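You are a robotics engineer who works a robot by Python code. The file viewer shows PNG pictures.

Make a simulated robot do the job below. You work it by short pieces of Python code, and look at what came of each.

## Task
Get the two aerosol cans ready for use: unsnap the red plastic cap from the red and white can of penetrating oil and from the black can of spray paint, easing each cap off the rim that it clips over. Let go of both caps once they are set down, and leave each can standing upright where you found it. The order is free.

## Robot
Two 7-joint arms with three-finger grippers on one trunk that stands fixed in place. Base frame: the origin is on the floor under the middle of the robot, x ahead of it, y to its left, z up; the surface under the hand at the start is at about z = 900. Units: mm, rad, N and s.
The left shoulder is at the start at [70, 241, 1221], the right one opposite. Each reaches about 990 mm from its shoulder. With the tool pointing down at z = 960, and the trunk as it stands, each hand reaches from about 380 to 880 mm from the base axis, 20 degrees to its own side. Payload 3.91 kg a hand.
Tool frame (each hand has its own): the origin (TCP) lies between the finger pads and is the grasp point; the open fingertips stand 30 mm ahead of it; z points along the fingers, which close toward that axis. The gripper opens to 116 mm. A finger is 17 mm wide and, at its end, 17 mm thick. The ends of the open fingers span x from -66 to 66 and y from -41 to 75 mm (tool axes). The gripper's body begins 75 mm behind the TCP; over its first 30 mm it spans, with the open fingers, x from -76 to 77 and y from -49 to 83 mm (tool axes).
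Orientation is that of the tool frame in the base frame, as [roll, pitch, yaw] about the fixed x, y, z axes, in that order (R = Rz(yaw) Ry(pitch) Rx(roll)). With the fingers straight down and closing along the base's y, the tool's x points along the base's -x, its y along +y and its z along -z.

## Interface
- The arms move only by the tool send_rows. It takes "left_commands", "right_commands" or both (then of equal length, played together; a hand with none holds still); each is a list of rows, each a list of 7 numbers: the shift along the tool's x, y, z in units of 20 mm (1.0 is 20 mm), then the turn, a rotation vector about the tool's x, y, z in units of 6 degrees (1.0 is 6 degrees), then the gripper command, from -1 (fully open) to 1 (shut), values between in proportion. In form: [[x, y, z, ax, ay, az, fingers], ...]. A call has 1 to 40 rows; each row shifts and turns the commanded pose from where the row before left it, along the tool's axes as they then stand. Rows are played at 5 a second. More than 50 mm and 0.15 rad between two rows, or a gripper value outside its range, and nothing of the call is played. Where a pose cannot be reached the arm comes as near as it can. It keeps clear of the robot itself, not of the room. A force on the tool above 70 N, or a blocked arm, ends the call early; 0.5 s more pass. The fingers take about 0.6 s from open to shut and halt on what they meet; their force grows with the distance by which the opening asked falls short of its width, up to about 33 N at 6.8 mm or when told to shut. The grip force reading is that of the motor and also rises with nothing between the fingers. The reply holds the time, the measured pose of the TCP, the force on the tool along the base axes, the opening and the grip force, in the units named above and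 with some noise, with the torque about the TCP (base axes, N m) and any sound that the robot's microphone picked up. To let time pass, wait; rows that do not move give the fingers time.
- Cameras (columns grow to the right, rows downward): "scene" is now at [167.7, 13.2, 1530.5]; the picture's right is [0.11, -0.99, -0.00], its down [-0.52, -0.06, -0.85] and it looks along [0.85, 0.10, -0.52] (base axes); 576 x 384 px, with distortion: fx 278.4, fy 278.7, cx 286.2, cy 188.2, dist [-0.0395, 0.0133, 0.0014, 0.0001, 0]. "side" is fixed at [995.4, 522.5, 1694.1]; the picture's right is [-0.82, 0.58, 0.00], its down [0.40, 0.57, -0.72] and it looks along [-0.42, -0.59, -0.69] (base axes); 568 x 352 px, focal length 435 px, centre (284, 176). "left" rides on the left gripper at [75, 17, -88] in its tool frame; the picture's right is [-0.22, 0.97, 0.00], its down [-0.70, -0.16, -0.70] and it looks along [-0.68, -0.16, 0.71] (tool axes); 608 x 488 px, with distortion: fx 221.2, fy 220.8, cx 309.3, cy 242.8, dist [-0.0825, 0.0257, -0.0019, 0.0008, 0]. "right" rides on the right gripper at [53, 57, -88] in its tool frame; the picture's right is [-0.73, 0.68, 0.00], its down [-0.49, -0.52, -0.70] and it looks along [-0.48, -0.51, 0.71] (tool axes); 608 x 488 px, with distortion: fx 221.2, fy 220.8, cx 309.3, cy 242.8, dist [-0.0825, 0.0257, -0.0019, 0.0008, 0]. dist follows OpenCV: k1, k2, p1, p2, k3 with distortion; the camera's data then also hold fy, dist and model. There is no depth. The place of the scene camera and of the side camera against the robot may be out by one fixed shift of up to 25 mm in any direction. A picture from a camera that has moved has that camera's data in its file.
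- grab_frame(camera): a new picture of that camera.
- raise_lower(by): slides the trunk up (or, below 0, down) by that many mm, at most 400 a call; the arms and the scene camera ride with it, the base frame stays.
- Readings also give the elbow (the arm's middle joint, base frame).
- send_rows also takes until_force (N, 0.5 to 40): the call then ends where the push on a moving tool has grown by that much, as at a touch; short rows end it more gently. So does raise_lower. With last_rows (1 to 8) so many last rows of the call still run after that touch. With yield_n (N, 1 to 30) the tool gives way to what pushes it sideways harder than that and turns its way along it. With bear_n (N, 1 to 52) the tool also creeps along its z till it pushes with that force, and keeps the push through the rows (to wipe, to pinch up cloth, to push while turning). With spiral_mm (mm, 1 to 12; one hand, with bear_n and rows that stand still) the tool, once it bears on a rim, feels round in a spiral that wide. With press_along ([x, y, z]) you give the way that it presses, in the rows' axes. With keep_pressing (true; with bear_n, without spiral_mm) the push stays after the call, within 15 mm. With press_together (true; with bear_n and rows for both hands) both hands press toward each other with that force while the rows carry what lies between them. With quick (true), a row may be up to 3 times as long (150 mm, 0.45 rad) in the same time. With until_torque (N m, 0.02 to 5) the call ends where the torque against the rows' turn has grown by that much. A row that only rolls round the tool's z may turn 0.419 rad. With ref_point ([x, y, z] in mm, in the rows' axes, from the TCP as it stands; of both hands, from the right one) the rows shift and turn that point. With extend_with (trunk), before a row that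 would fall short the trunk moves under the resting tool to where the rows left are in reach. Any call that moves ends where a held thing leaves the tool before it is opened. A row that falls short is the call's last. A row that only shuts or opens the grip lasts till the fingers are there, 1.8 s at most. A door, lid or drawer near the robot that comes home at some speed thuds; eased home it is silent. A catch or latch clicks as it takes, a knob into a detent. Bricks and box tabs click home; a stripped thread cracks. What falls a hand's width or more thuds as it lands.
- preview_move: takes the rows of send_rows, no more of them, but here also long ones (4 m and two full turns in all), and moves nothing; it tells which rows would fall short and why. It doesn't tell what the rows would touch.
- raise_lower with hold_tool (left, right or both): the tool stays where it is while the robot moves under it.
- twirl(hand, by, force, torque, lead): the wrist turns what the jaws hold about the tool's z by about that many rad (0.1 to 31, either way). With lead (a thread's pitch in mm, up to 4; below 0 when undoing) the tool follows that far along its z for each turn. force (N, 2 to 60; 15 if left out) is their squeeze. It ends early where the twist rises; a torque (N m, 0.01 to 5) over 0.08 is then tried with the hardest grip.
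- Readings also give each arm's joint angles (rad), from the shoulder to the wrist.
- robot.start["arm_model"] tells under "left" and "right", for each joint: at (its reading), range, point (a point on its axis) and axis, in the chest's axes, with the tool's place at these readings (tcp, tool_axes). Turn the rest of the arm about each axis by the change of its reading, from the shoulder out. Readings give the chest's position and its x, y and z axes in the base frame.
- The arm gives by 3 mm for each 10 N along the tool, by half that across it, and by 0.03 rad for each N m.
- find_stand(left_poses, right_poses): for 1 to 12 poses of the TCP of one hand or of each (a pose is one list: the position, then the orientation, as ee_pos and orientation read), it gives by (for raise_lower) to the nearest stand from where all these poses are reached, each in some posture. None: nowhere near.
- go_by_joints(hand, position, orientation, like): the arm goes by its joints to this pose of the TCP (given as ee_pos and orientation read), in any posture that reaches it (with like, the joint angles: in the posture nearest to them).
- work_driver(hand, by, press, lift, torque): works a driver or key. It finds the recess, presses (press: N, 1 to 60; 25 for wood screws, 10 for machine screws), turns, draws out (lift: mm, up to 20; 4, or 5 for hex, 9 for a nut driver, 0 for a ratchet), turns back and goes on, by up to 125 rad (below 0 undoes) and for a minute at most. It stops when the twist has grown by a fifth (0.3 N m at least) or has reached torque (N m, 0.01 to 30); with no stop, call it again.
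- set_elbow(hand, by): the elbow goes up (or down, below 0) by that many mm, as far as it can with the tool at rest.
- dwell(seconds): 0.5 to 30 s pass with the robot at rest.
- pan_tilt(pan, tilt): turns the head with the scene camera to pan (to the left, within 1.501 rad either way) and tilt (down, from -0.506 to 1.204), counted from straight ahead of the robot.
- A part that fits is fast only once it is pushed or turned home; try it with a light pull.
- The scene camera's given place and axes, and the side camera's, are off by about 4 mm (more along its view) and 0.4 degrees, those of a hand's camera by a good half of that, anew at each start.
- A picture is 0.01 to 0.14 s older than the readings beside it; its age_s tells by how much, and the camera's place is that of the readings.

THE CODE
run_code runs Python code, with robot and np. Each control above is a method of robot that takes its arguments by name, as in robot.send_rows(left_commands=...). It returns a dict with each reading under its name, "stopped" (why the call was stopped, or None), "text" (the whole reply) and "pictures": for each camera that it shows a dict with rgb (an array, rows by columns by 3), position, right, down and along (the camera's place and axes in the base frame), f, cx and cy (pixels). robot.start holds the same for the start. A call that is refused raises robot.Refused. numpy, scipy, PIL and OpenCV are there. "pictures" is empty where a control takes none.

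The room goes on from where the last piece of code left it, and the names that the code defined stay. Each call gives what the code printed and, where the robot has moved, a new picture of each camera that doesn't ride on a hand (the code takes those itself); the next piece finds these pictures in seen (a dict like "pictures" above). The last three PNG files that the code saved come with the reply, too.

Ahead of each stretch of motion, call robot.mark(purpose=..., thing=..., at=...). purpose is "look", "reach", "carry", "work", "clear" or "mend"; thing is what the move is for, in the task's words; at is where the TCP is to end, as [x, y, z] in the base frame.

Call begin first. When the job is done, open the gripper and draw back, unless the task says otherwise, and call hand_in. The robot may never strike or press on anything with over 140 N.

Request:
begin()

```text
The code runs in /workdir/runs/start0.
time: 0.0
left_ee_pos: [535.2, 258.0, 1350.0]
left_orientation: [3.141, 0.0, 3.142]
left_wrist_force: [0.4, -0.1, -0.5]
left_moment: [0.02, -0.01, 0.02]
left_gripper_width: 116.3
left_grip_force: 0.0
left_joint angles: [2.73, 0.707, 0.855, 1.581, -0.023, -2.175, 1.393]
left_elbow: [205.7, 463.3, 1484.2]
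right_ee_pos: [663.5, -258.1, 1297.0]
right_orientation: [-3.141, 0.0, -3.141]
right_wrist_force: [0.1, -0.6, -0.7]
right_moment: [0.04, -0.02, -0.02]
right_gripper_width: 115.9
right_grip_force: 0.0
right_joint angles: [2.637, 0.258, 0.323, 1.216, 2.199, 1.808, 2.777]
right_elbow: [270.9, -324.9, 1518.6]
trunk travel left (down, up): [-758.0, 82.0]
chest position: [4.7, 1.0, 1219.8]
chest axes: [[1.0, -0.0002, -0.0039], [0.0002, 1.0, -0.0004], [0.0039, 0.0004, 1.0]]
head pan, tilt: [0.113, 0.546]
at 0 s; pictures: scene, side
```

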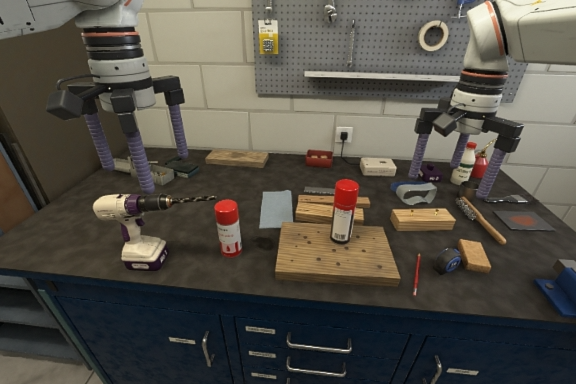

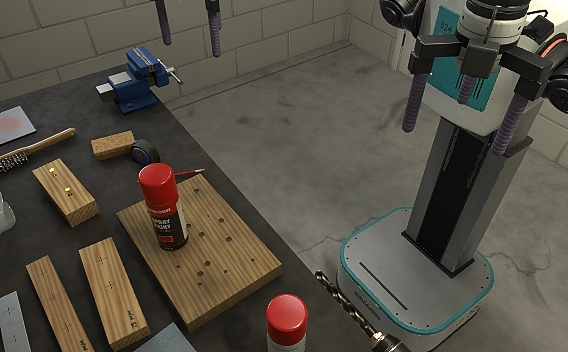

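```python
from PIL import Image
import cv2, json
print(robot.start.keys())
for k,v in robot.start.items():
    if k not in('pictures','text'): print(k,v)
P={}
for c in ['scene','side','left','right']:
    r=robot.grab_frame(camera=c)
    p=r['pictures'][c];P[c]=p
    print(c,{k:v for k,v in p.items() if k!='rgb'})
def save(p,name,box=None,s=2):
    im=Image.fromarray(np.array(p['rgb']).astype('uint8'))
    if box: im=im.crop(box)
    im=im.resize((int(im.width*s),int(im.height*s)),Image.BICUBIC); im.save(name)
save(P['scene'],'scene.png',s=3)
save(P['left'],'left.png')
save(P['right'],'right.png')
```

```text
dict_keys(['stopped', 'text', 'time', 'left_ee_pos', 'left_orientation', 'left_wrist_force', 'left_moment', 'left_gripper_width', 'left_grip_force', 'left_joint angles', 'left_elbow', 'right_ee_pos', 'right_orientation', 'right_wrist_force', 'right_moment', 'right_gripper_width', 'right_grip_force', 'right_joint angles', 'right_elbow', 'trunk travel left (down, up)', 'chest position', 'chest axes', 'head pan, tilt', 'pictures', 'arm_model'])
stopped None
time 0.0
left_ee_pos [535.2, 258.0, 1350.0]
left_orientation [3.141, 0.0, 3.142]
left_wrist_force [0.4, -0.1, -0.5]
left_moment [0.02, -0.01, 0.02]
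left_gripper_width 116.3
left_grip_force 0.0
left_joint angles [2.73, 0.707, 0.855, 1.581, -0.023, -2.175, 1.393]
left_elbow [205.7, 463.3, 1484.2]
right_ee_pos [663.5, -258.1, 1297.0]
right_orientation [-3.141, 0.0, -3.141]
right_wrist_force [0.1, -0.6, -0.7]
right_moment [0.04, -0.02, -0.02]
right_gripper_width 115.9
right_grip_force 0.0
right_joint angles [2.637, 0.258, 0.323, 1.216, 2.199, 1.808, 2.777]
right_elbow [270.9, -324.9, 1518.6]
trunk travel left (down, up) [-758.0, 82.0]
chest position [4.7, 1.0, 1219.8]
chest axes [[1.0, -0.0002, -0.0039], [0.0002, 1.0, -0.0004], [0.0039, 0.0004, 1.0]]
head pan, tilt [0.113, 0.546]
arm_model {'left': {'at': [2.729, 0.70668, 0.85539, 1.58074, -0.02234, -2.17485, 1.39277], 'range': [[-1.15192, 2.96706], [-0.40143, 2.56563], [-2.56563, 2.56563], [0.03491, 2.51327], [-2.86234, 2.86234], [-2.86234, 2.86234], [-3.00197, 3.00197]], 'point': [[65.3, 164.6, 0.7], [65.3, 240.5, 0.7], [98.8, 312.6, 78.2], [203.1, 462.1, 265.2], [312.2, 410.6, 310.7], [522.6, 256.7, 358.9], [523.0, 256.7, 303.9]], 'axis': [[0.0, -1.0, -0.0004], [-0.9176, -0.0001, 0.3974], [-0.3022, -0.6491, -0.6981], [0.5233, 0.4991, -0.6907], [-0.7937, 0.5805, -0.1819], [-0.856, -0.1542, 0.4934], [-0.0079, -0.0002, 1.0]], 'slides': [False, False, False, False, False, False, False], 'tcp': [524.4, 256.8, 133.9], 'tool_axes': [[-1.0, -0.0009, -0.0079], [-0.0009, 1.0, 0.0002], [0.0079, 0.0002, -1.0]]}, 'right': {'at': [2.63684, 0.25761, 0.32306, 1.21649, 2.19999, 1.80868, 2.77699], 'range': [[-1.15192, 2.96706], [-0.40143, 2.56563], [-2.56563, 2.56563], [0.03491, 2.51327], [-2.86234, 2.86234], [-2.86234, 2.86234], [-3.00197, 3.00197]], 'point': [[65.3, -165.5, 0.6], [65.3, -241.4, 0.5], [116.8, -269.8, 94.7], [265.5, -325.9, 301.9], [391.8, -312.2, 323.9], [651.0, -259.3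, 306.3], [651.4, -259.3, 251.3]], 'axis': [[0.0, -1.0, -0.0004], [0.8772, 0.0002, -0.4802], [0.4644, -0.2551, 0.8481], [-0.1625, 0.9168, 0.3647], [0.9776, 0.1996, -0.0663], [0.3127, 0.8091, -0.4975], [0.0073, 0.0005, -1.0]], 'slides': [False, False, False, False, False, False, False], 'tcp': [652.6, -259.2, 81.3], 'tool_axes': [[-1.0, 0.0003, -0.0073], [0.0003, 1.0, 0.0005], [0.0073, 0.0005, -1.0]]}}
scene {'position': array([ 167.7,   13.2, 1530.5]), 'right': array([ 1.125e-01, -9.937e-01, -1.000e-04]), 'down': array([-0.5202, -0.0588, -0.852 ]), 'along': array([ 0.8466,  0.0959, -0.5236]), 'f': 278.4, 'cx': 286.2, 'cy': 188.2, 'fy': 278.7, 'dist': array([-0.0395,  0.0133,  0.0014,  0.0001,  0.    ]), 'model': 'radial', 'age_s': 0.037}
side {'position': array([ 995.4,  522.5, 1694.1]), 'right': array([-0.816,  0.578,  0.   ]), 'down': array([ 0.4012,  0.5664, -0.7198]), 'along': array([-0.4161, -0.5874, -0.6941]), 'f': 435.2, 'cx': 284.0, 'cy': 176.0, 'age_s': 0.046}
left {'position': array([ 459.5,  276.1, 1436.8]), 'right': array([ 2.229e-01,  9.749e-01, -5.000e-04]), 'down': array([ 0.6967, -0.159 ,  0.6995]), 'along': array([ 0.6819, -0.1563, -0.7146]), 'f': 221.2, 'cx': 309.3, 'cy': 242.8, 'fy': 220.8, 'dist': array([-0.0825,  0.0257, -0.0019,  0.0008,  0.    ]), 'model': 'radial', 'age_s': 0.031}
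right {'position': array([ 610.5, -201.3, 1385. ]), 'right': array([ 7.323e-01,  6.810e-01, -1.000e-04]), 'down': array([ 0.4863, -0.5228,  0.7002]), 'along': array([ 0.4767, -0.5127, -0.714 ]), 'f': 221.2, 'cx': 309.3, 'cy': 242.8, 'fy': 220.8, 'dist': array([-0.0825,  0.0257, -0.0019,  0.0008,  0.    ]), 'model': 'radial', 'age_s': 0.035}
at 0 s; pictures: scene.png, left.png, right.png
```

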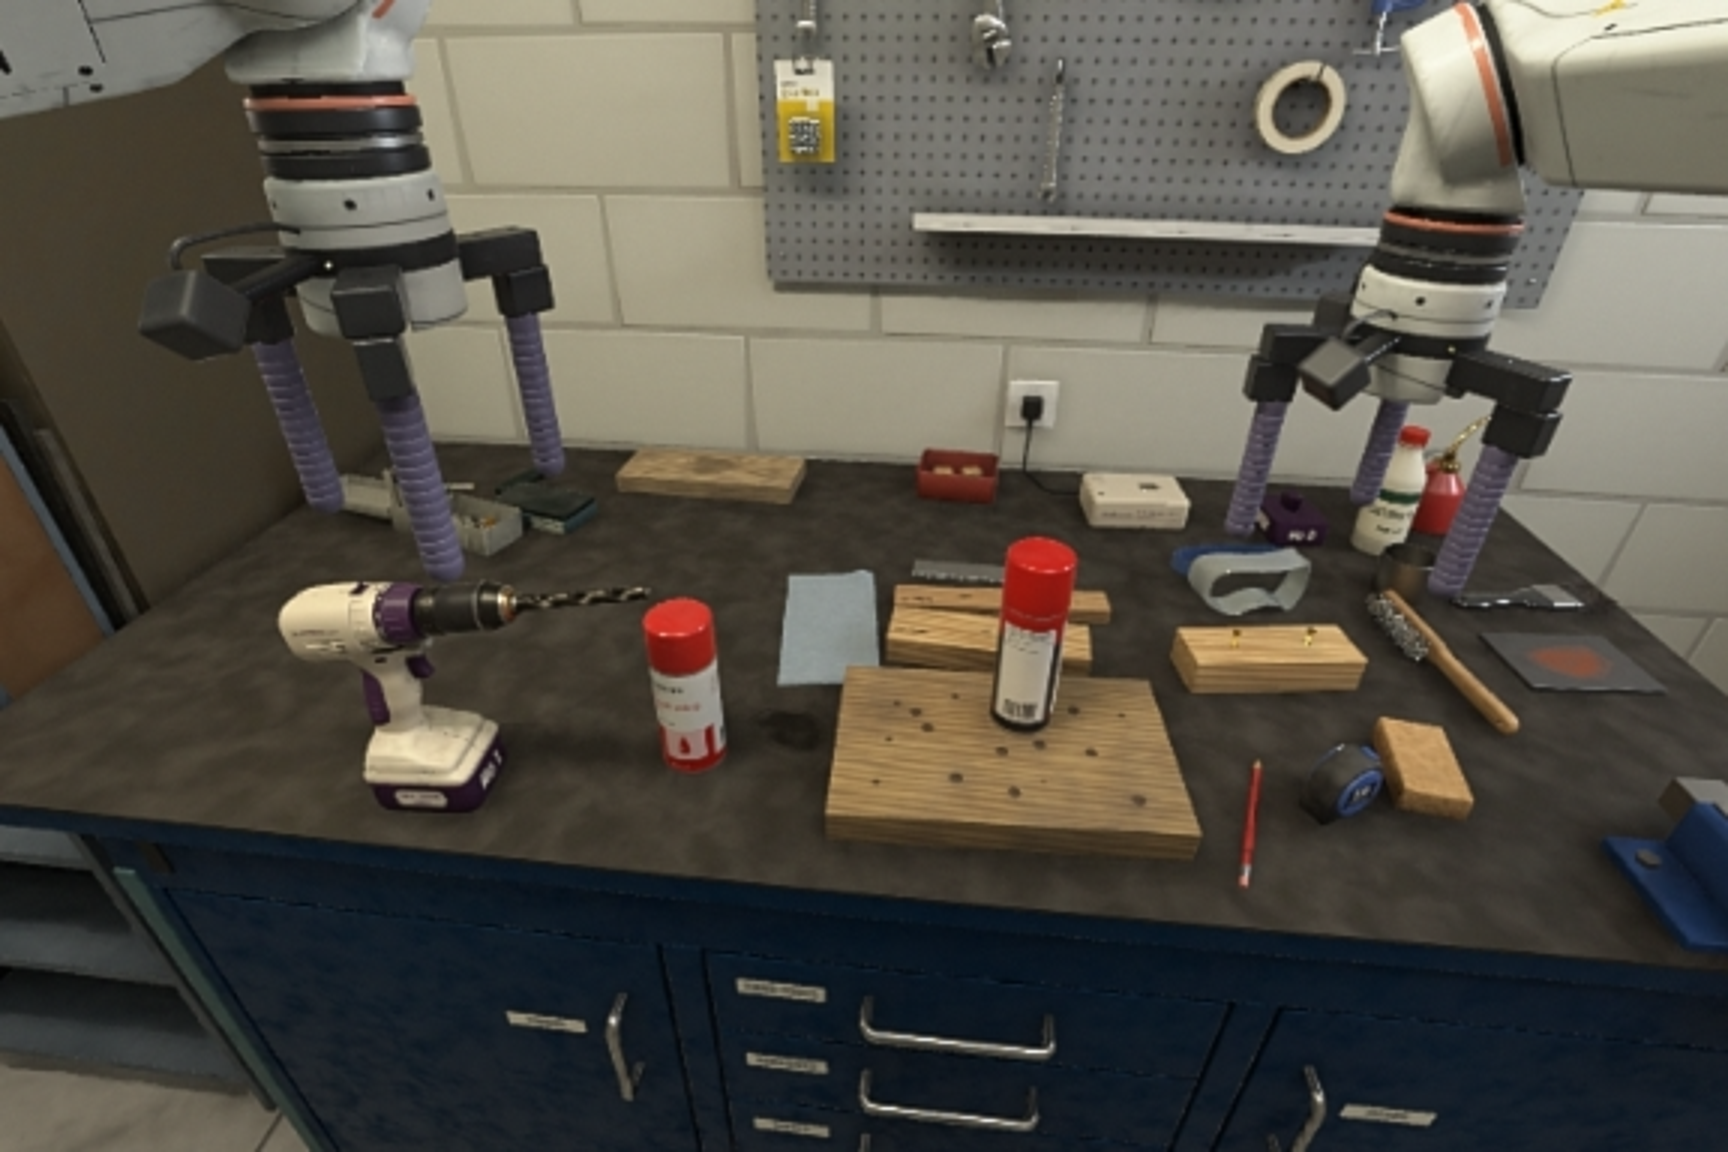

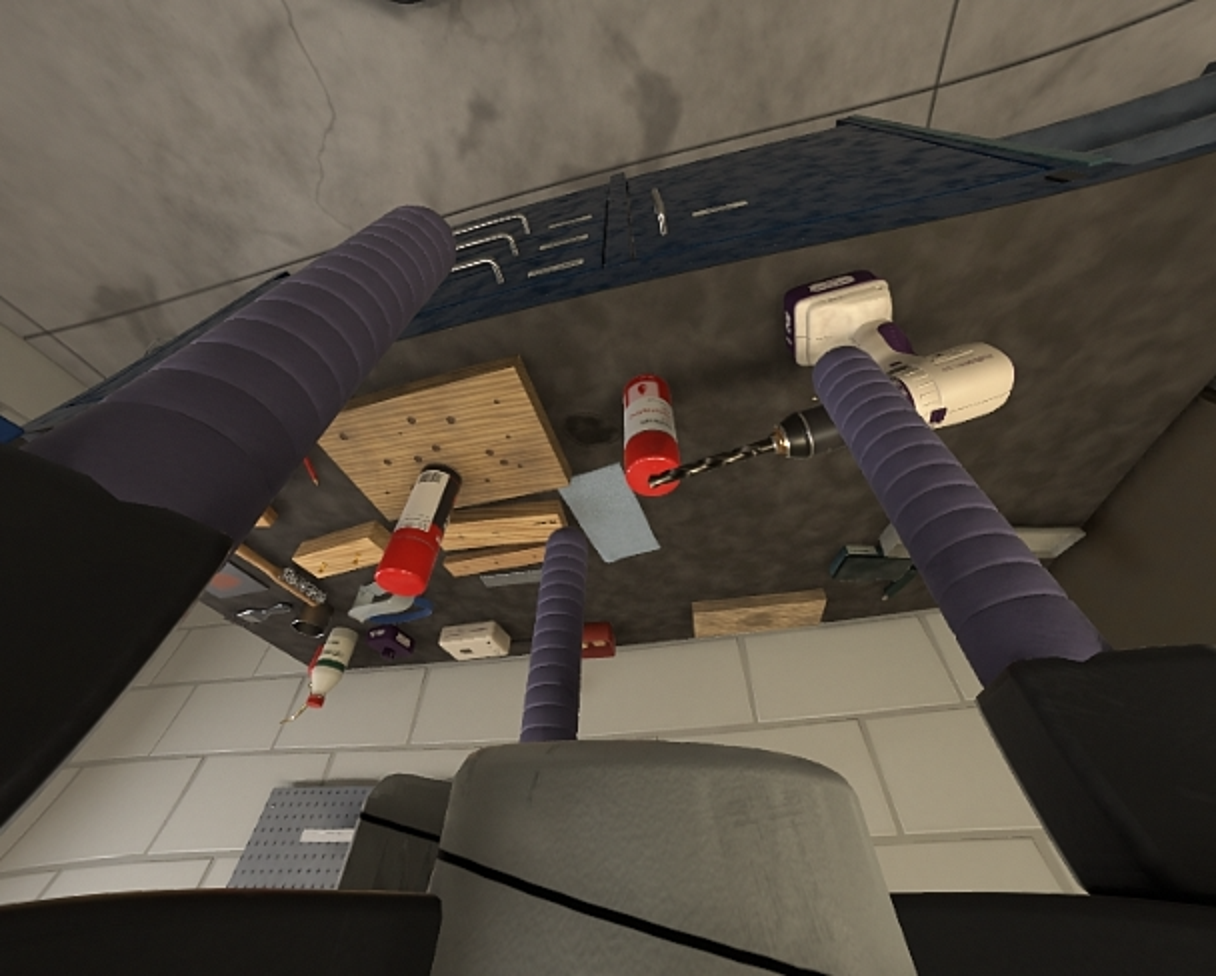

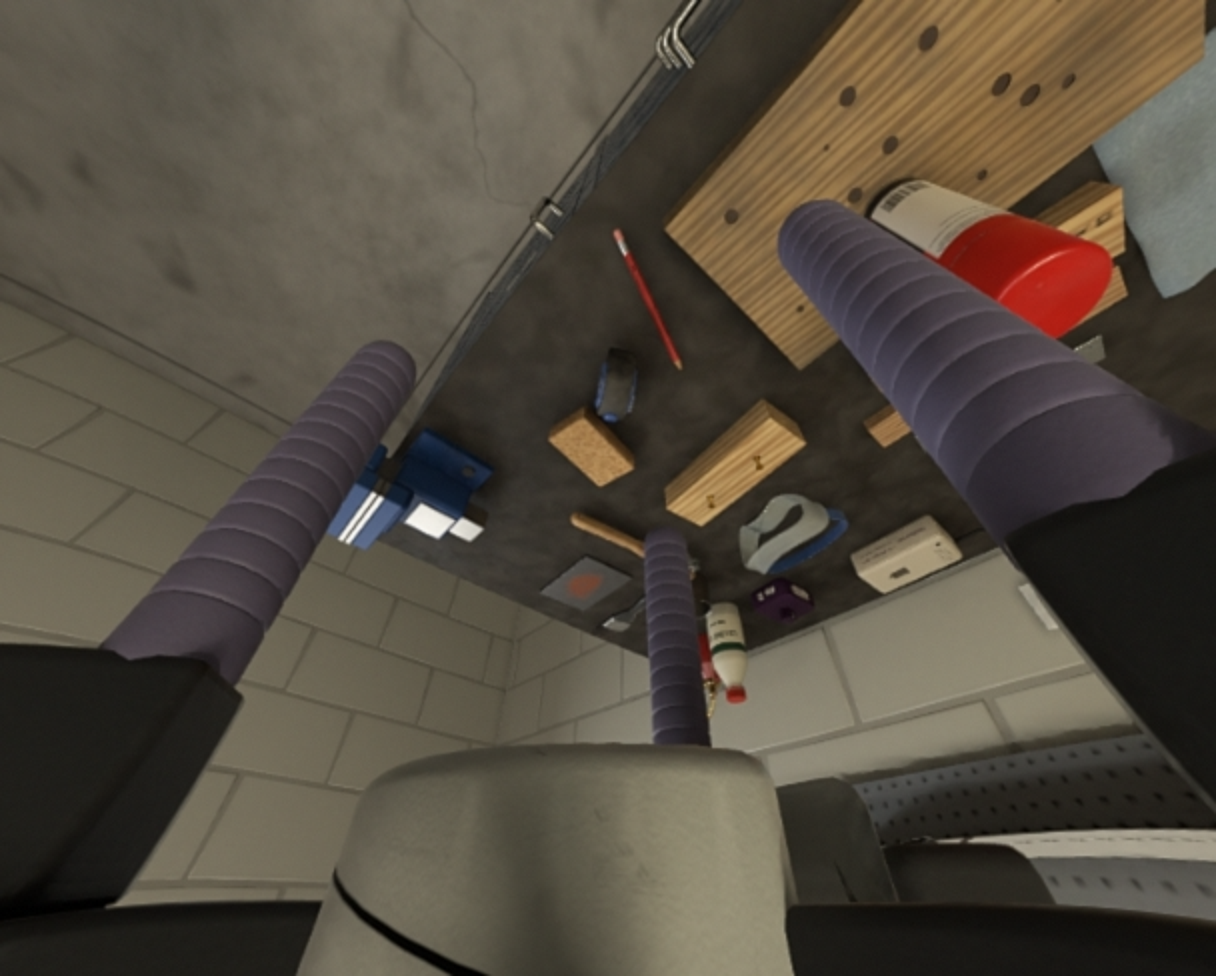

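```python
def K(p): return np.array([[p['f'],0,p['cx']],[0,p.get('fy',p['f']),p['cy']],[0,0,1.]])
def D(p): return np.array(p.get('dist',np.zeros(5)),float)
def Rc(p): return np.array([p['right'],p['down'],p['along']],float)
def ray(p,u,v):
    n=cv2.undistortPoints(np.array([[[u,v]]],float),K(p),D(p))[0,0]
    d=Rc(p).T@np.array([n[0],n[1],1.]); return np.array(p['position'],float),d/np.linalg.norm(d)
def proj(p,X):
    X=np.atleast_2d(np.array(X,float)); c=(X-p['position'])@Rc(p).T
    uv,_=cv2.projectPoints(c.reshape(-1,1,3),np.zeros(3),np.zeros(3),K(p),D(p)); return uv.reshape(-1,2)
def onz(p,u,v,z):
    o,d=ray(p,u,v); return o+d*(z-o[2])/d[2]
def tri(*obs):
    A=np.zeros((3,3));b=np.zeros(3);rs=[]
    for p,u,v in obs:
        o,d=ray(p,u,v);M=np.eye(3)-np.outer(d,d);A+=M;b+=M@o;rs.append((o,M))
    X=np.linalg.solve(A,b); return X.round(1),[round(float(np.linalg.norm(M@(X-o))),1) for o,M in rs]
def avg(c,n=6):
    ps=[robot.grab_frame(camera=c)['pictures'][c] for i in range(n)]
    p=dict(ps[-1]);p['rgb']=np.mean([np.array(q['rgb'],float) for q in ps],0).round().astype('uint8');return p
for c in P: P[c]=avg(c)
save(P['scene'],'a.png',(190,160,410,300),7)
save(P['side'],'b.png',(100,140,420,352),5)
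save(P['left'],'c.png',(150,160,410,320),6)
```

```text
at 0 s; pictures: a.png, b.png, c.png
```

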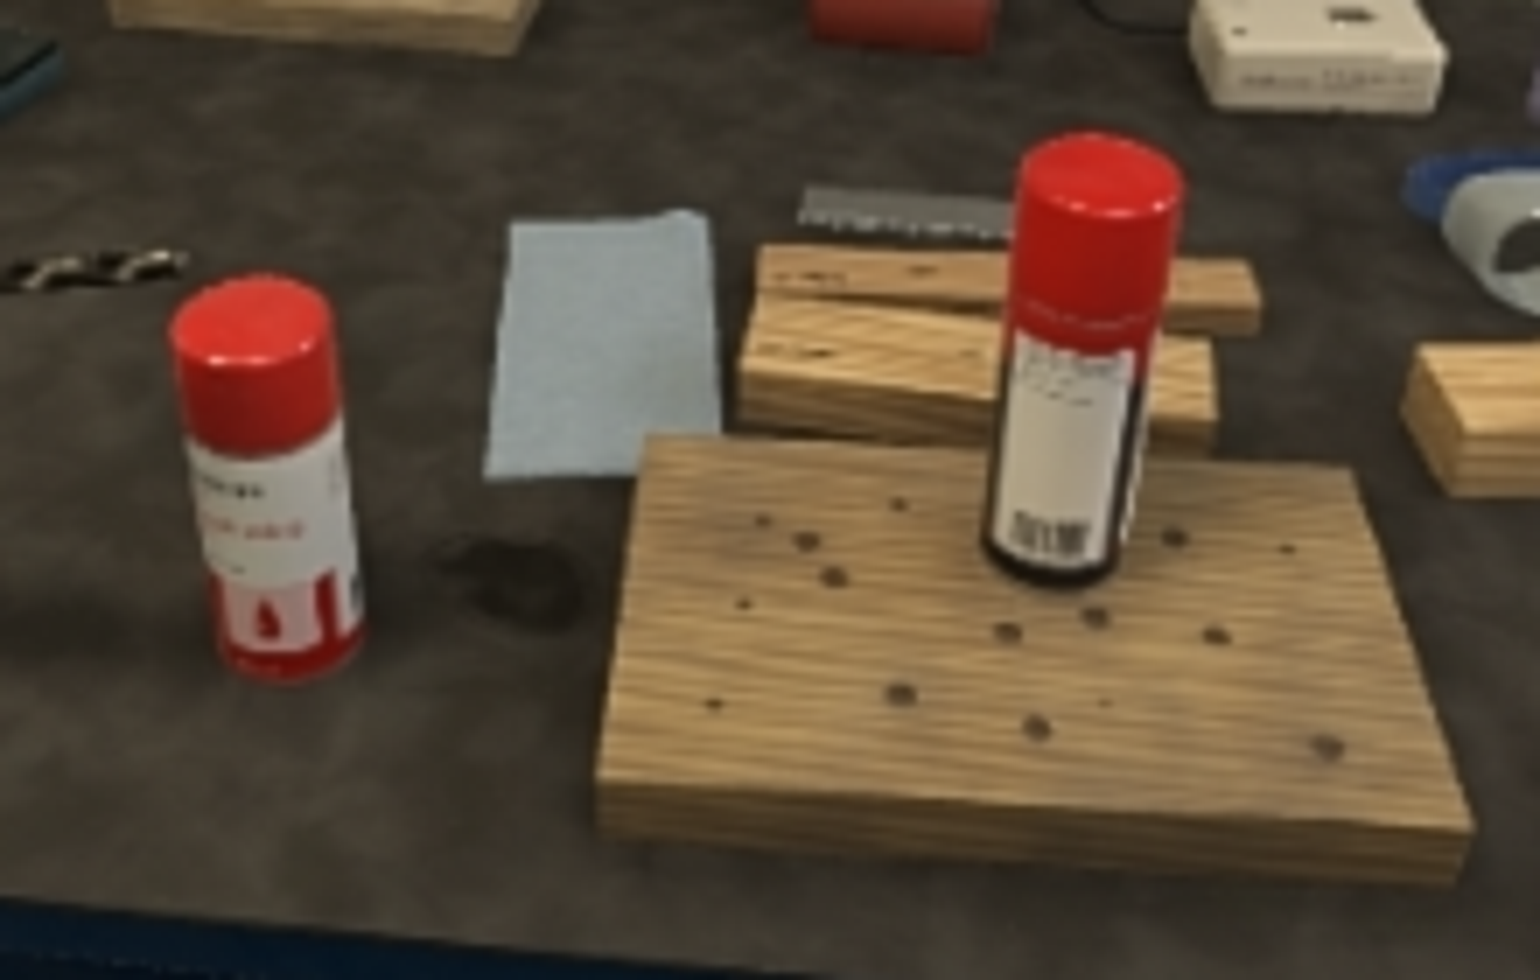

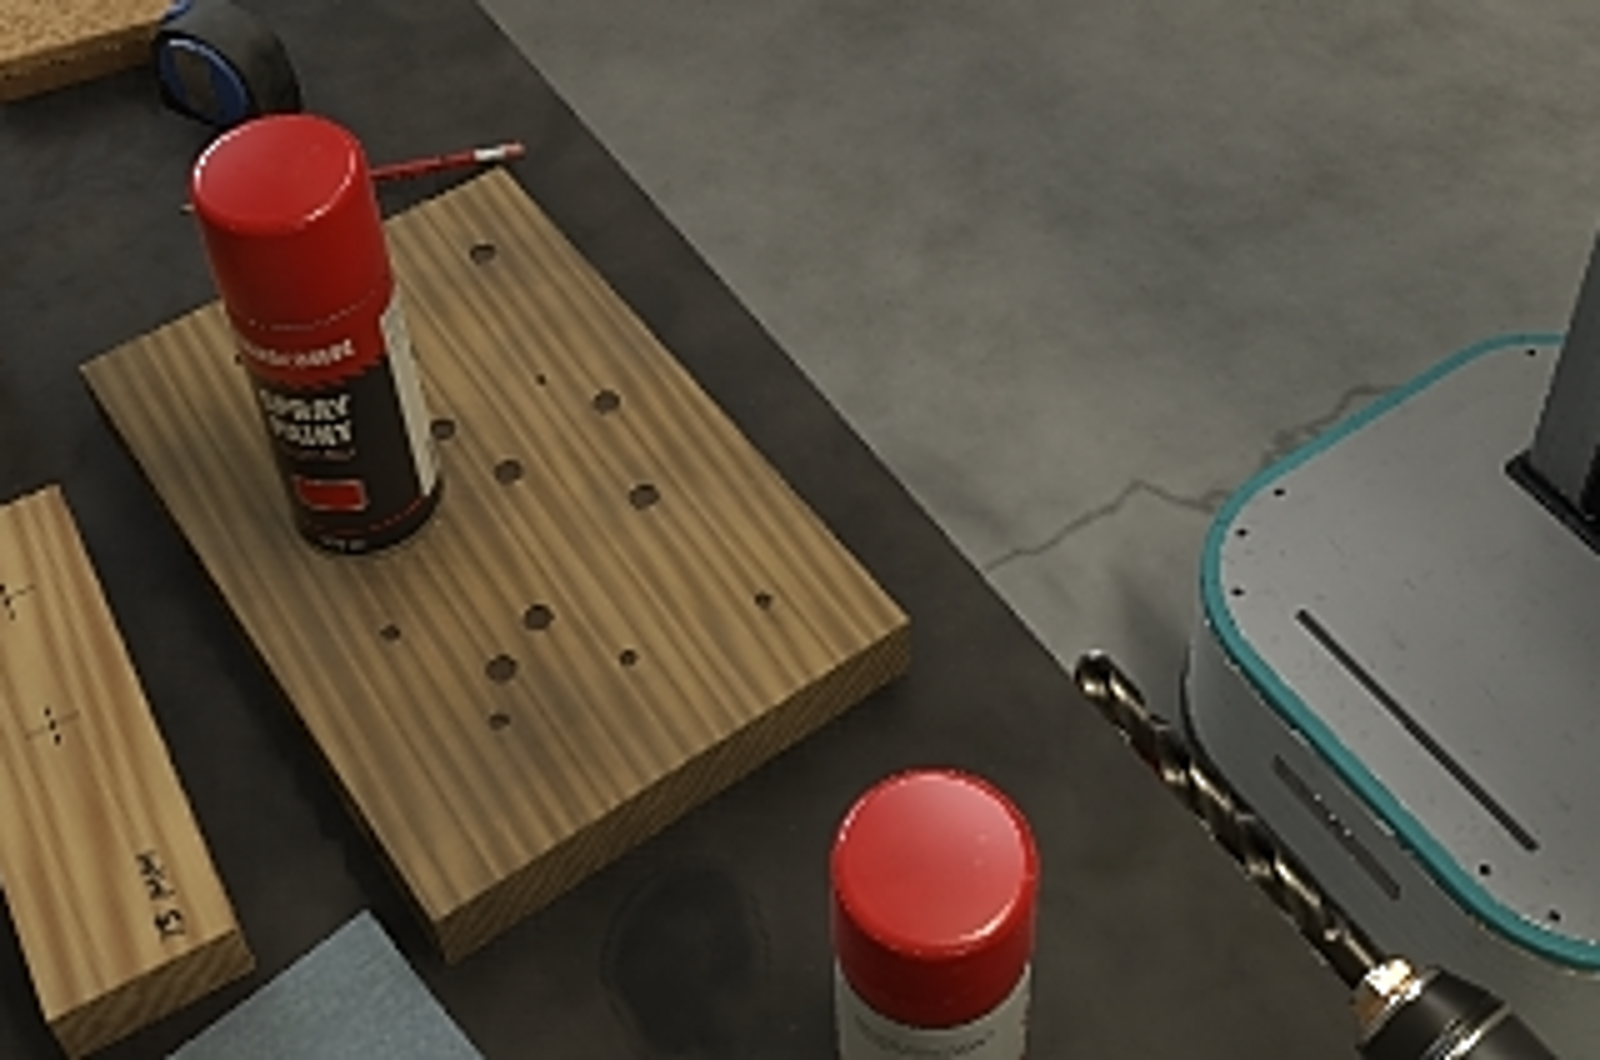

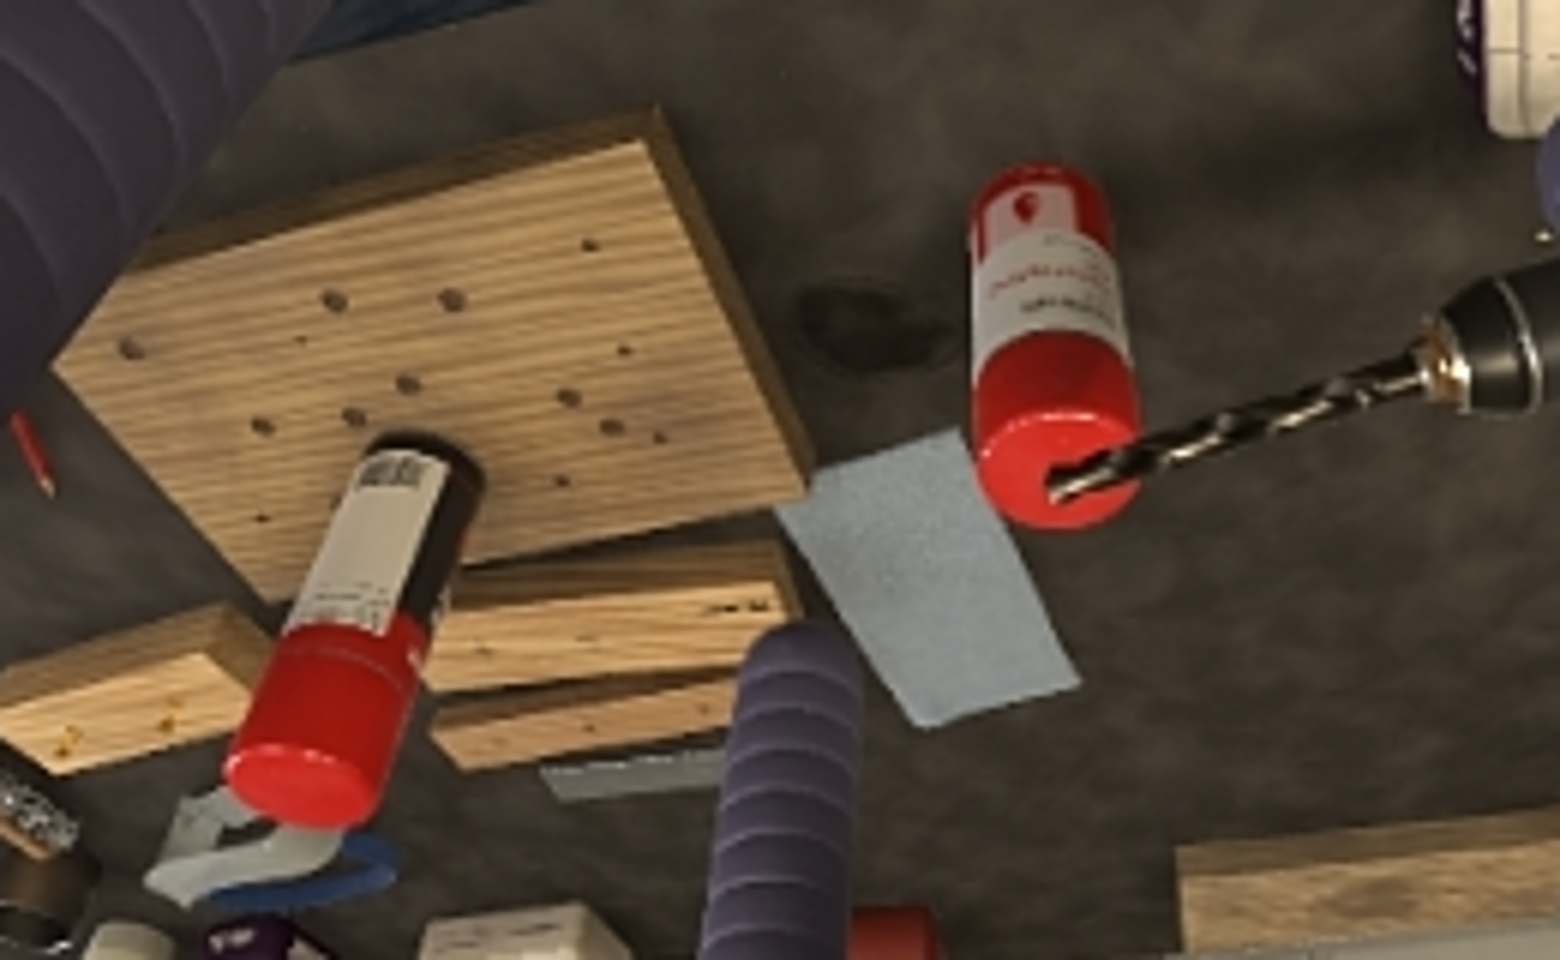

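```python
def cv(u,v,x0,y0,s): return (x0+u/s-0.5,y0+v/s-0.5)
S=lambda u,v:cv(u,v,190,160,7)
Sd=lambda u,v:cv(u,v,100,140,5)
L=lambda u,v:cv(u,v,150,160,6)
Rr=lambda u,v:cv(u,v,0,0,2)
feat={
'h1':dict(scene=S(1327,746),side=Sd(483,253),left=L(131,349),right=Rr(731,216)),
'h2':dict(scene=S(1037,727),side=Sd(606,402),left=L(334,300),right=Rr(848,96)),
'h3':dict(scene=S(901,694),side=Sd(643,496),left=L(452,299),right=Rr(928,38)),
'h4':dict(scene=S(1007,632),side=Sd(508,471),left=L(407,383),right=Rr(890,145)),
'h5':dict(scene=S(833,576),side=Sd(538,616),left=L(569,397),right=Rr(1001,84)),
'h6':dict(scene=S(806,540),side=Sd(500,668),left=L(612,427),right=Rr(1030,94)),
'h7':dict(scene=S(898,504),side=Sd(390,633),left=L(561,481),right=Rr(982,175)),
'h8':dict(scene=S(1287,549),left=L(262,517),right=Rr(800,309)),
'cFR':dict(scene=S(1474,826),side=Sd(500,166),left=L(52,367),right=Rr(666,229)),
'cFL':dict(scene=S(597,779),side=Sd(909,620),left=L(643,140)),
'cFLb':dict(scene=S(598,836),side=Sd(910,668),left=L(657,103)),
'cBL':dict(scene=S(646,436),side=Sd(437,921),left=L(806,496)),
'capP':dict(scene=S(1101,175),side=Sd(279,172),left=L(299,786)),
'capO':dict(scene=S(252,320),side=Sd(935,860),left=L(1058,470)),
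'bit':dict(scene=S(188,262),side=Sd(1085,658),left=L(1047,487)),
'chuck':dict(side=Sd(1375,975),left=L(1425,365)),
}
for k,f in feat.items():
    print(k,tri(*[(P[c],*uv) for c,uv in f.items()]), tri(*[(P[c],*f[c]) for c in('left','right')]) if 'right' in f else '')
from scipy.optimize import least_squares
from scipy.spatial.transform import Rotation as Rot
cams=['scene','side','left','right']
def adj(p,x):
    q=dict(p);q['position']=p['position']+x[:3];Rm=Rot.from_rotvec(x[3:]).as_matrix()
    for k in('right','down','along'): q[k]=Rm@p[k]
    return q
names=list(feat)
X0=np.array([tri(*[(P[c],*uv) for c,uv in feat[k].items()])[0] for k in names])
def res(x):
    r=[]
    for i,c in enumerate(cams):
        xi=x[6*i:6*i+6];q=adj(P[c],xi)
        r+=list(xi[:3]/(12 if i<2 else 2))+list(xi[3:]/(0.006 if i<2 else 0.004))
        for j,k in enumerate(names):
            if c in feat[k]: r+=list((proj(q,x[24+3*j:27+3*j])[0]-feat[k][c])/(0.3 if k[0]=='h' else 0.7))
    return np.array(r)
sol=least_squares(res,np.r_[np.zeros(24),X0.ravel()],x_scale='jac')
print(sol.cost,sol.x[:24].reshape(4,6).round(4))
XF={k:sol.x[24+3*j:27+3*j] for j,k in enumerate(names)}
for k in XF: print(k,XF[k].round(1))
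ADJ={c:sol.x[6*i:6*i+6] for i,c in enumerate(cams)}
Q={c:adj(P[c],ADJ[c]) for c in cams}
```

```text
h1 (array([ 745.7, -196.9,  939. ]), [12.5, 1.8, 4.6, 7.7]) (array([ 748. , -204.2,  937.6]), [1.7, 1.7])
h2 (array([743.6, -81.2, 938.4]), [12.7, 1.8, 5.8, 7.8]) (array([746. , -88.2, 938.1]), [2.2, 2.2])
h3 (array([756.4, -26.1, 937.7]), [12.8, 1.5, 6.4, 7.8]) (array([758.8, -33.2, 938. ]), [2.3, 2.3])
h4 (array([797.6, -71.8, 938.2]), [13.8, 1.4, 6.7, 8.2]) (array([799.7, -79.3, 938.6]), [2.6, 2.6])
h5 (array([823.3,   3.6, 938.6]), [14.3, 1.4, 7.0, 8.4]) (array([825.8,  -4.3, 938.5]), [2.0, 2.0])
h6 (array([847. ,  16.7, 937.9]), [14.5, 1.2, 7.5, 7.7]) (array([848.6,   8.9, 939. ]), [2.0, 2.0])
h7 (array([876.3, -24.7, 938.2]), [14.7, 1.0, 7.4, 8.3]) (array([878.1, -32.6, 939. ]), [2.4, 2.4])
h8 (array([ 866.1, -200.2,  937. ]), [13.4, 6.6, 8.4]) (array([ 867.6, -208. ,  937.7]), [2.5, 2.5])
cFR (array([ 718.8, -241.8,  943.2]), [14.6, 7.2, 21.8, 10.5]) (array([ 727.4, -246.3,  944.8]), [14.5, 14.5])
cFL (array([695.5,  95.4, 942.1]), [10.1, 3.6, 8.3]) 
cFLb (array([696. ,  95.8, 908.6]), [10.1, 3.4, 8.9]) 
cBL (array([912. , 101.5, 939.8]), [11.6, 4.7, 10.8]) 
capP (array([ 849. ,  -87.1, 1136.8]), [8.0, 5.3, 6.0]) 
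capO (array([ 793.1,  247.3, 1077.8]), [10.0, 3.7, 10.4]) 
bit (array([ 739.1,  248.3, 1141.5]), [9.1, 3.3, 9.1]) 
chuck (array([ 733.7,  362.3, 1121.9]), [4.3, 4.3]) 
130.45235663141713 [[ 9.75120e+00 -1.24187e+01 -1.58860e+00 -8.00000e-03 -8.00000e-04
  -5.90000e-03]
 [-3.30900e+00 -1.40320e+01 -6.30880e+00  1.30000e-03 -2.10000e-03
   1.90000e-03]
 [-2.84000e-02  9.41000e-01  1.88090e+00 -4.00000e-04 -2.20000e-03
  -2.30000e-03]
 [-1.50700e-01 -2.06100e-01 -1.66150e+00 -1.00000e-04  2.10000e-03
   4.60000e-03]]
h1 [ 747.  -203.6  941. ]
h2 [744.9 -88.5 940.9]
h3 [757.6 -33.6 940.3]
h4 [798.6 -79.1 940.7]
h5 [823.9  -4.6 940.9]
h6 [847.2   8.9 940.5]
h7 [876.6 -32.2 940.8]
h8 [ 865.2 -206.5  941.5]
cFR [ 718.6 -249.4  941.9]
cFL [700.6  84.2 939.6]
cFLb [701.   84.6 906.1]
cBL [916.5  90.3 938.2]
capP [ 853.2  -98.8 1135.4]
capO [ 797.7  237.2 1077.1]
bit [ 744.4  238.6 1140.7]
chuck [ 735.4  356.6 1126.4]
at 0 s; pictures: none, as the robot has not moved
```

```python
del feat['cFR']['right']
sol=least_squares(res,np.r_[np.zeros(24),X0.ravel()],x_scale='jac')
print(sol.cost,sol.x[:24].reshape(4,6).round(4))
XF={k:sol.x[24+3*j:27+3*j] for j,k in enumerate(names)}
for k in XF: print(k,XF[k].round(1))
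ADJ={c:sol.x[6*i:6*i+6] for i,c in enumerate(cams)}
Q={c:adj(P[c],ADJ[c]) for c in cams}
np.set_printoptions(suppress=True,precision=3,linewidth=150)
from PIL import ImageDraw
def circ(x,y,z,r,n=48):
    t=np.linspace(0,2*np.pi,n);return np.c_[x+r*np.cos(t),y+r*np.sin(t),np.full(n,z)]
def over(p,name,curves,box=None,s=2):
    im=Image.fromarray(np.array(p['rgb']).astype('uint8'))
    if box is None: box=(0,0,im.width,im.height)
    im=im.crop(box);im=im.resize((int(im.width*s),int(im.height*s)),Image.BICUBIC);d=ImageDraw.Draw(im)
    for c in curves:
        uv=(proj(p,c)+0.5-np.array(box[:2]))*s
        d.line([tuple(a) for a in uv],fill=(0,255,0),width=1)
    im.save(name)
cp,co=XF['capP'],XF['capO']
cs=[circ(cp[0],cp[1],z,33) for z in(cp[2],cp[2]-55,XF['h4'][2])]+[circ(co[0],co[1],z,33) for z in(co[2],co[2]-45,900)]
over(Q['scene'],'a.png',cs,(190,160,410,300),7)
over(Q['side'],'b.png',cs,(100,140,420,352),5)
over(Q['left'],'c.png',cs,(150,160,410,320),6)
```

```text
108.97343868406237 [[ 1.03712e+01 -1.16600e+01 -1.75170e+00 -8.60000e-03  1.00000e-04
  -5.70000e-03]
 [-2.57140e+00 -1.27522e+01 -5.39000e+00  2.70000e-03 -2.20000e-03
   4.10000e-03]
 [ 1.97500e-01  1.01060e+00  1.25890e+00  4.00000e-04 -2.00000e-03
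  -6.00000e-04]
 [-4.14200e-01 -3.32600e-01 -1.06060e+00 -1.00000e-04  1.90000e-03
   2.40000e-03]]
h1 [ 748.3 -203.9  938.5]
h2 [746.1 -88.2 938.8]
h3 [758.8 -33.2 938.4]
h4 [800.1 -78.8 938.5]
h5 [825.4  -4.  938.9]
h6 [848.8   9.5 938.6]
h7 [878.3 -31.8 938.6]
h8 [ 867.4 -207.1  938.6]
cFR [ 724.5 -248.6  941.2]
cFL [701.5  84.8 937.8]
cFLb [701.9  85.2 904.2]
cBL [918.   91.1 936.1]
capP [ 854.9  -98.6 1133.9]
capO [ 798.5  238.1 1075.7]
bit [ 745.   239.4 1139.6]
chuck [ 735.8  357.6 1125.3]
at 0 s; pictures: a.png, b.png, c.png
```

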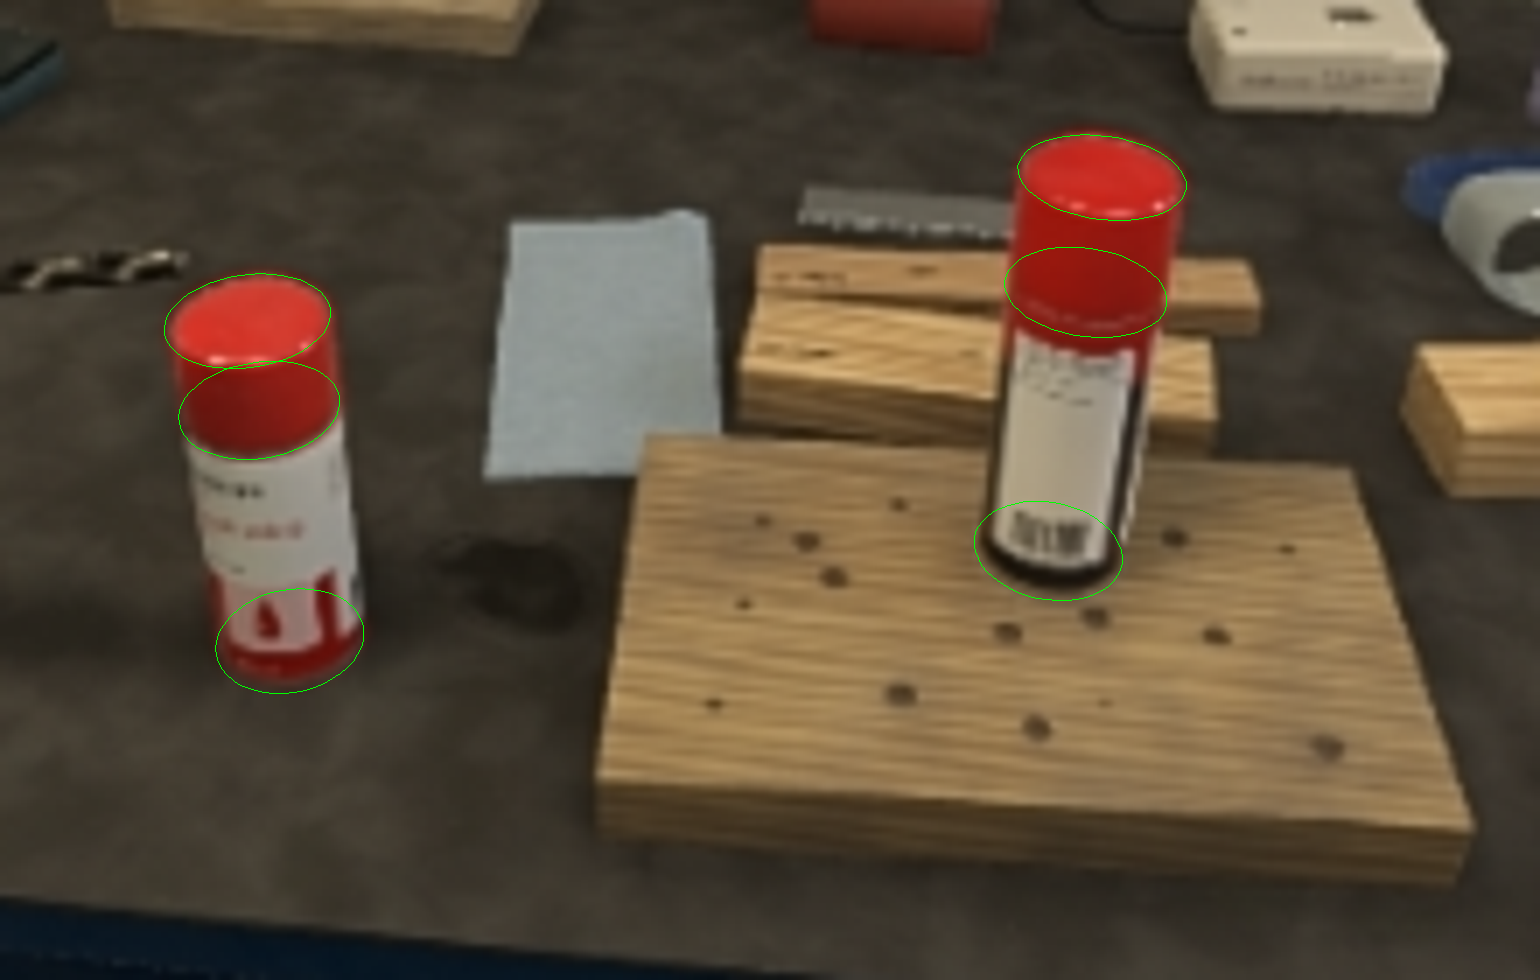

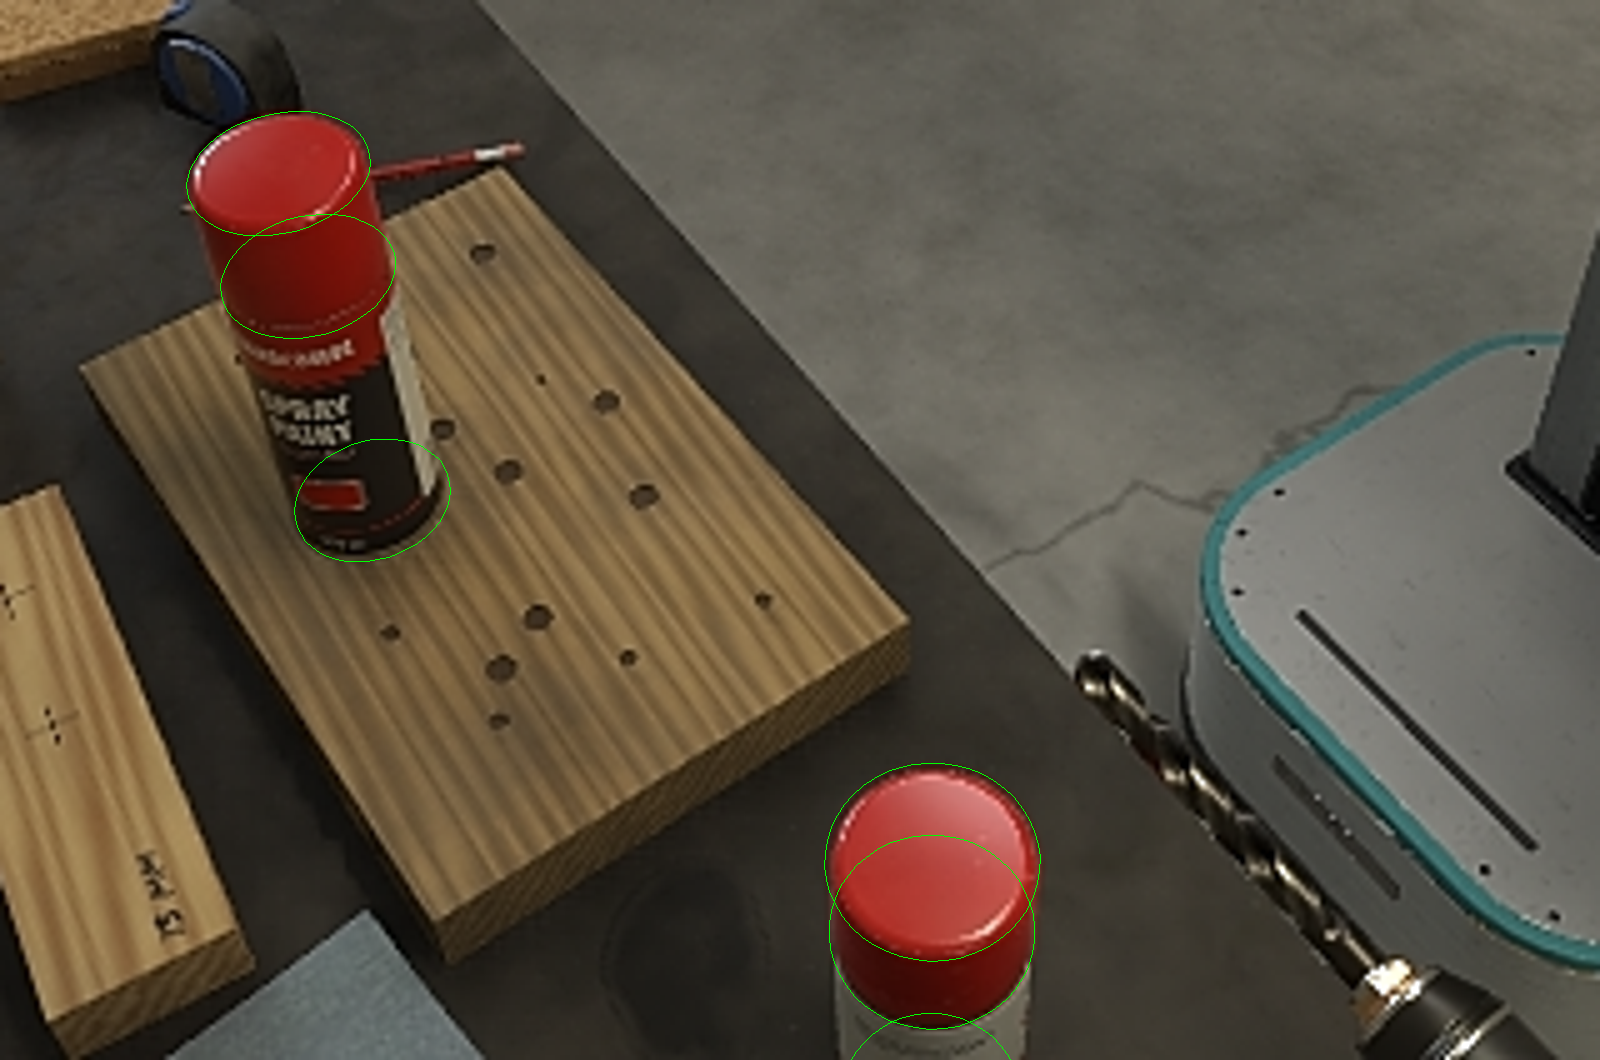

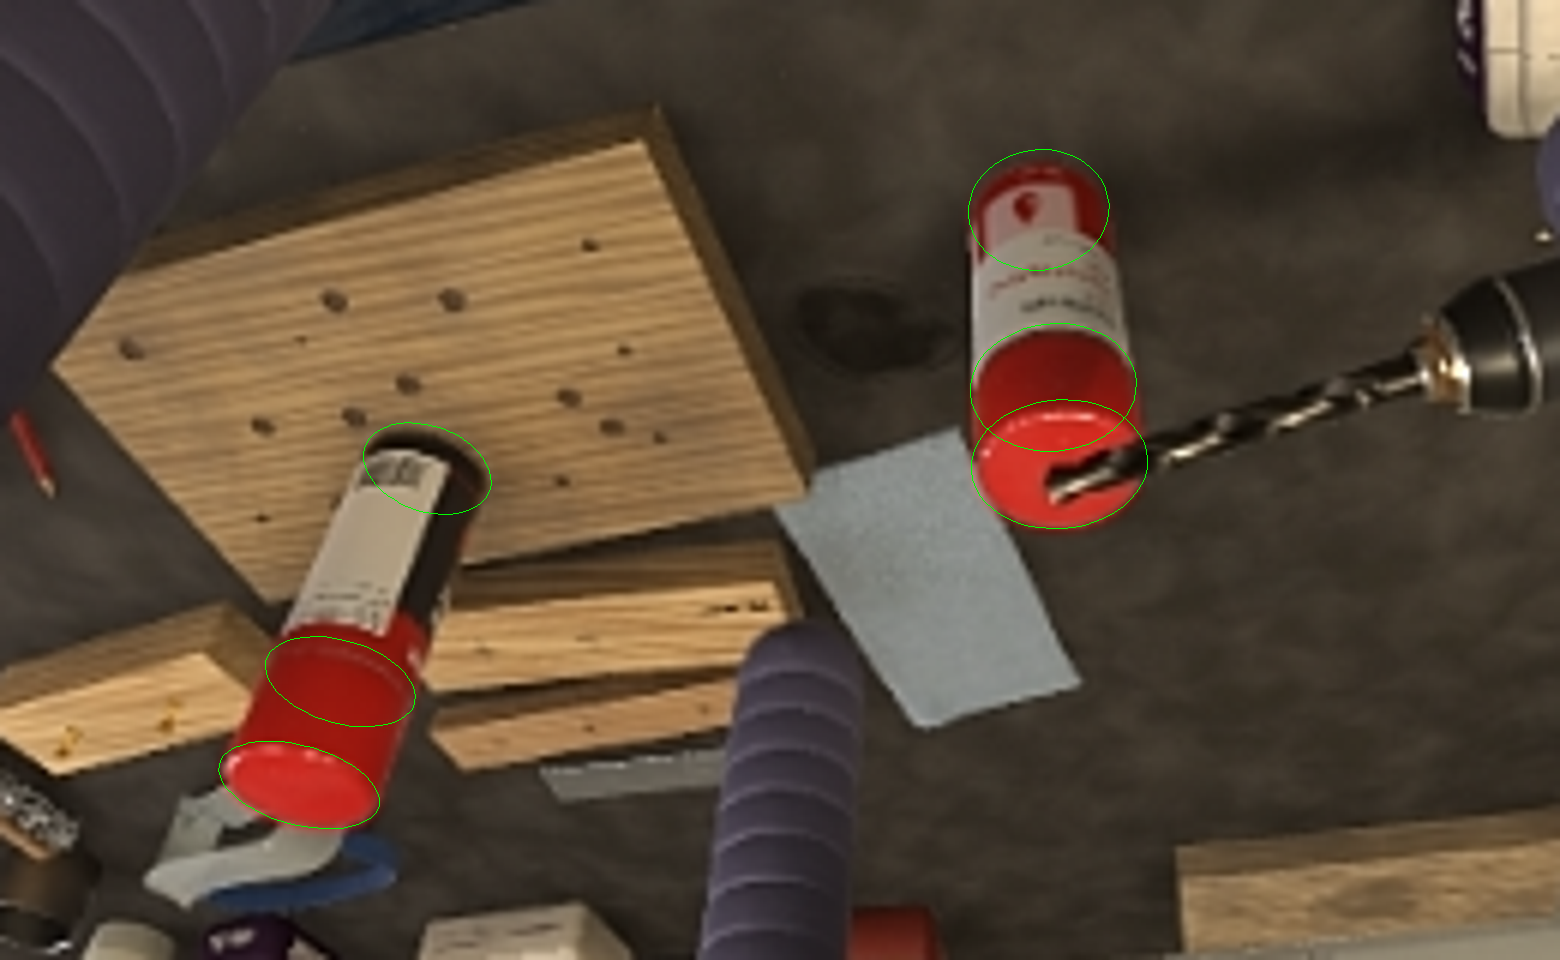

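```python
def Rm(o): return Rot.from_euler('xyz',o).as_matrix()
def eul(R): return Rot.from_matrix(R).as_euler('xyz')
st=robot.start
def toolcurves(pos,R,r=66.5):
    cs=[]
    for a in(90,210,330):
        x,y=r*np.cos(np.radians(a)),r*np.sin(np.radians(a))
        for z in(30,0,-50,-75,-100): cs.append(circ(x,y,z,8.5,16))
    for z in(-75,-105,-150,-170,-225): cs.append(circ(0,0,z,45))
    return [c@R.T+pos for c in cs]
cl=toolcurves(np.array(st['left_ee_pos']),Rm(st['left_orientation']))
cr=toolcurves(np.array(st['right_ee_pos']),Rm(st['right_orientation']))
over(Q['scene'],'a.png',cl,(20,0,220,210),5)
over(Q['scene'],'b.png',cr,(376,0,576,210),5)
over(Q['side'],'c.png',cl+cr,(130,0,568,180),3.5)
def Rdown(yaw=0): return Rot.from_euler('z',yaw,degrees=True).as_matrix()@np.diag([-1.,1,-1])
def Rside(az,tilt,xup=True):
    a,t=np.radians(az),np.radians(tilt)
    z=np.array([np.cos(a)*np.cos(t),np.sin(a)*np.cos(t),-np.sin(t)])
    x=np.array([np.cos(a)*np.sin(t),np.sin(a)*np.sin(t),np.cos(t)])*(1 if xup else -1)
    return np.c_[x,np.cross(z,x),z]
def pose(p,R): return [float(a) for a in list(p)+list(eul(R))]
for nm,kw in {'R top paint':dict(right_poses=[pose([856,-99,1120],Rdown())]),
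 'L top oil':dict(left_poses=[pose([799,238,1066],Rdown()),pose([799,238,1140],Rdown())]),
 'L top mid':dict(left_poses=[pose([750,0,1120],Rdown()),pose([750,0,1190],Rdown())]),
 'R side':dict(right_poses=[pose([856,-99,1010],Rside(30,20)),pose([799,238,968],Rside(45,20))])}.items():
    try: print(nm,robot.find_stand(**kw)['text'])
    except Exception as e: print(nm,e)
```

```text
R top paint by: None
L top oil by: None
L top mid by: None
R side by: -100.0
at 0 s; pictures: scene, side, a.png, b.png, c.png
```

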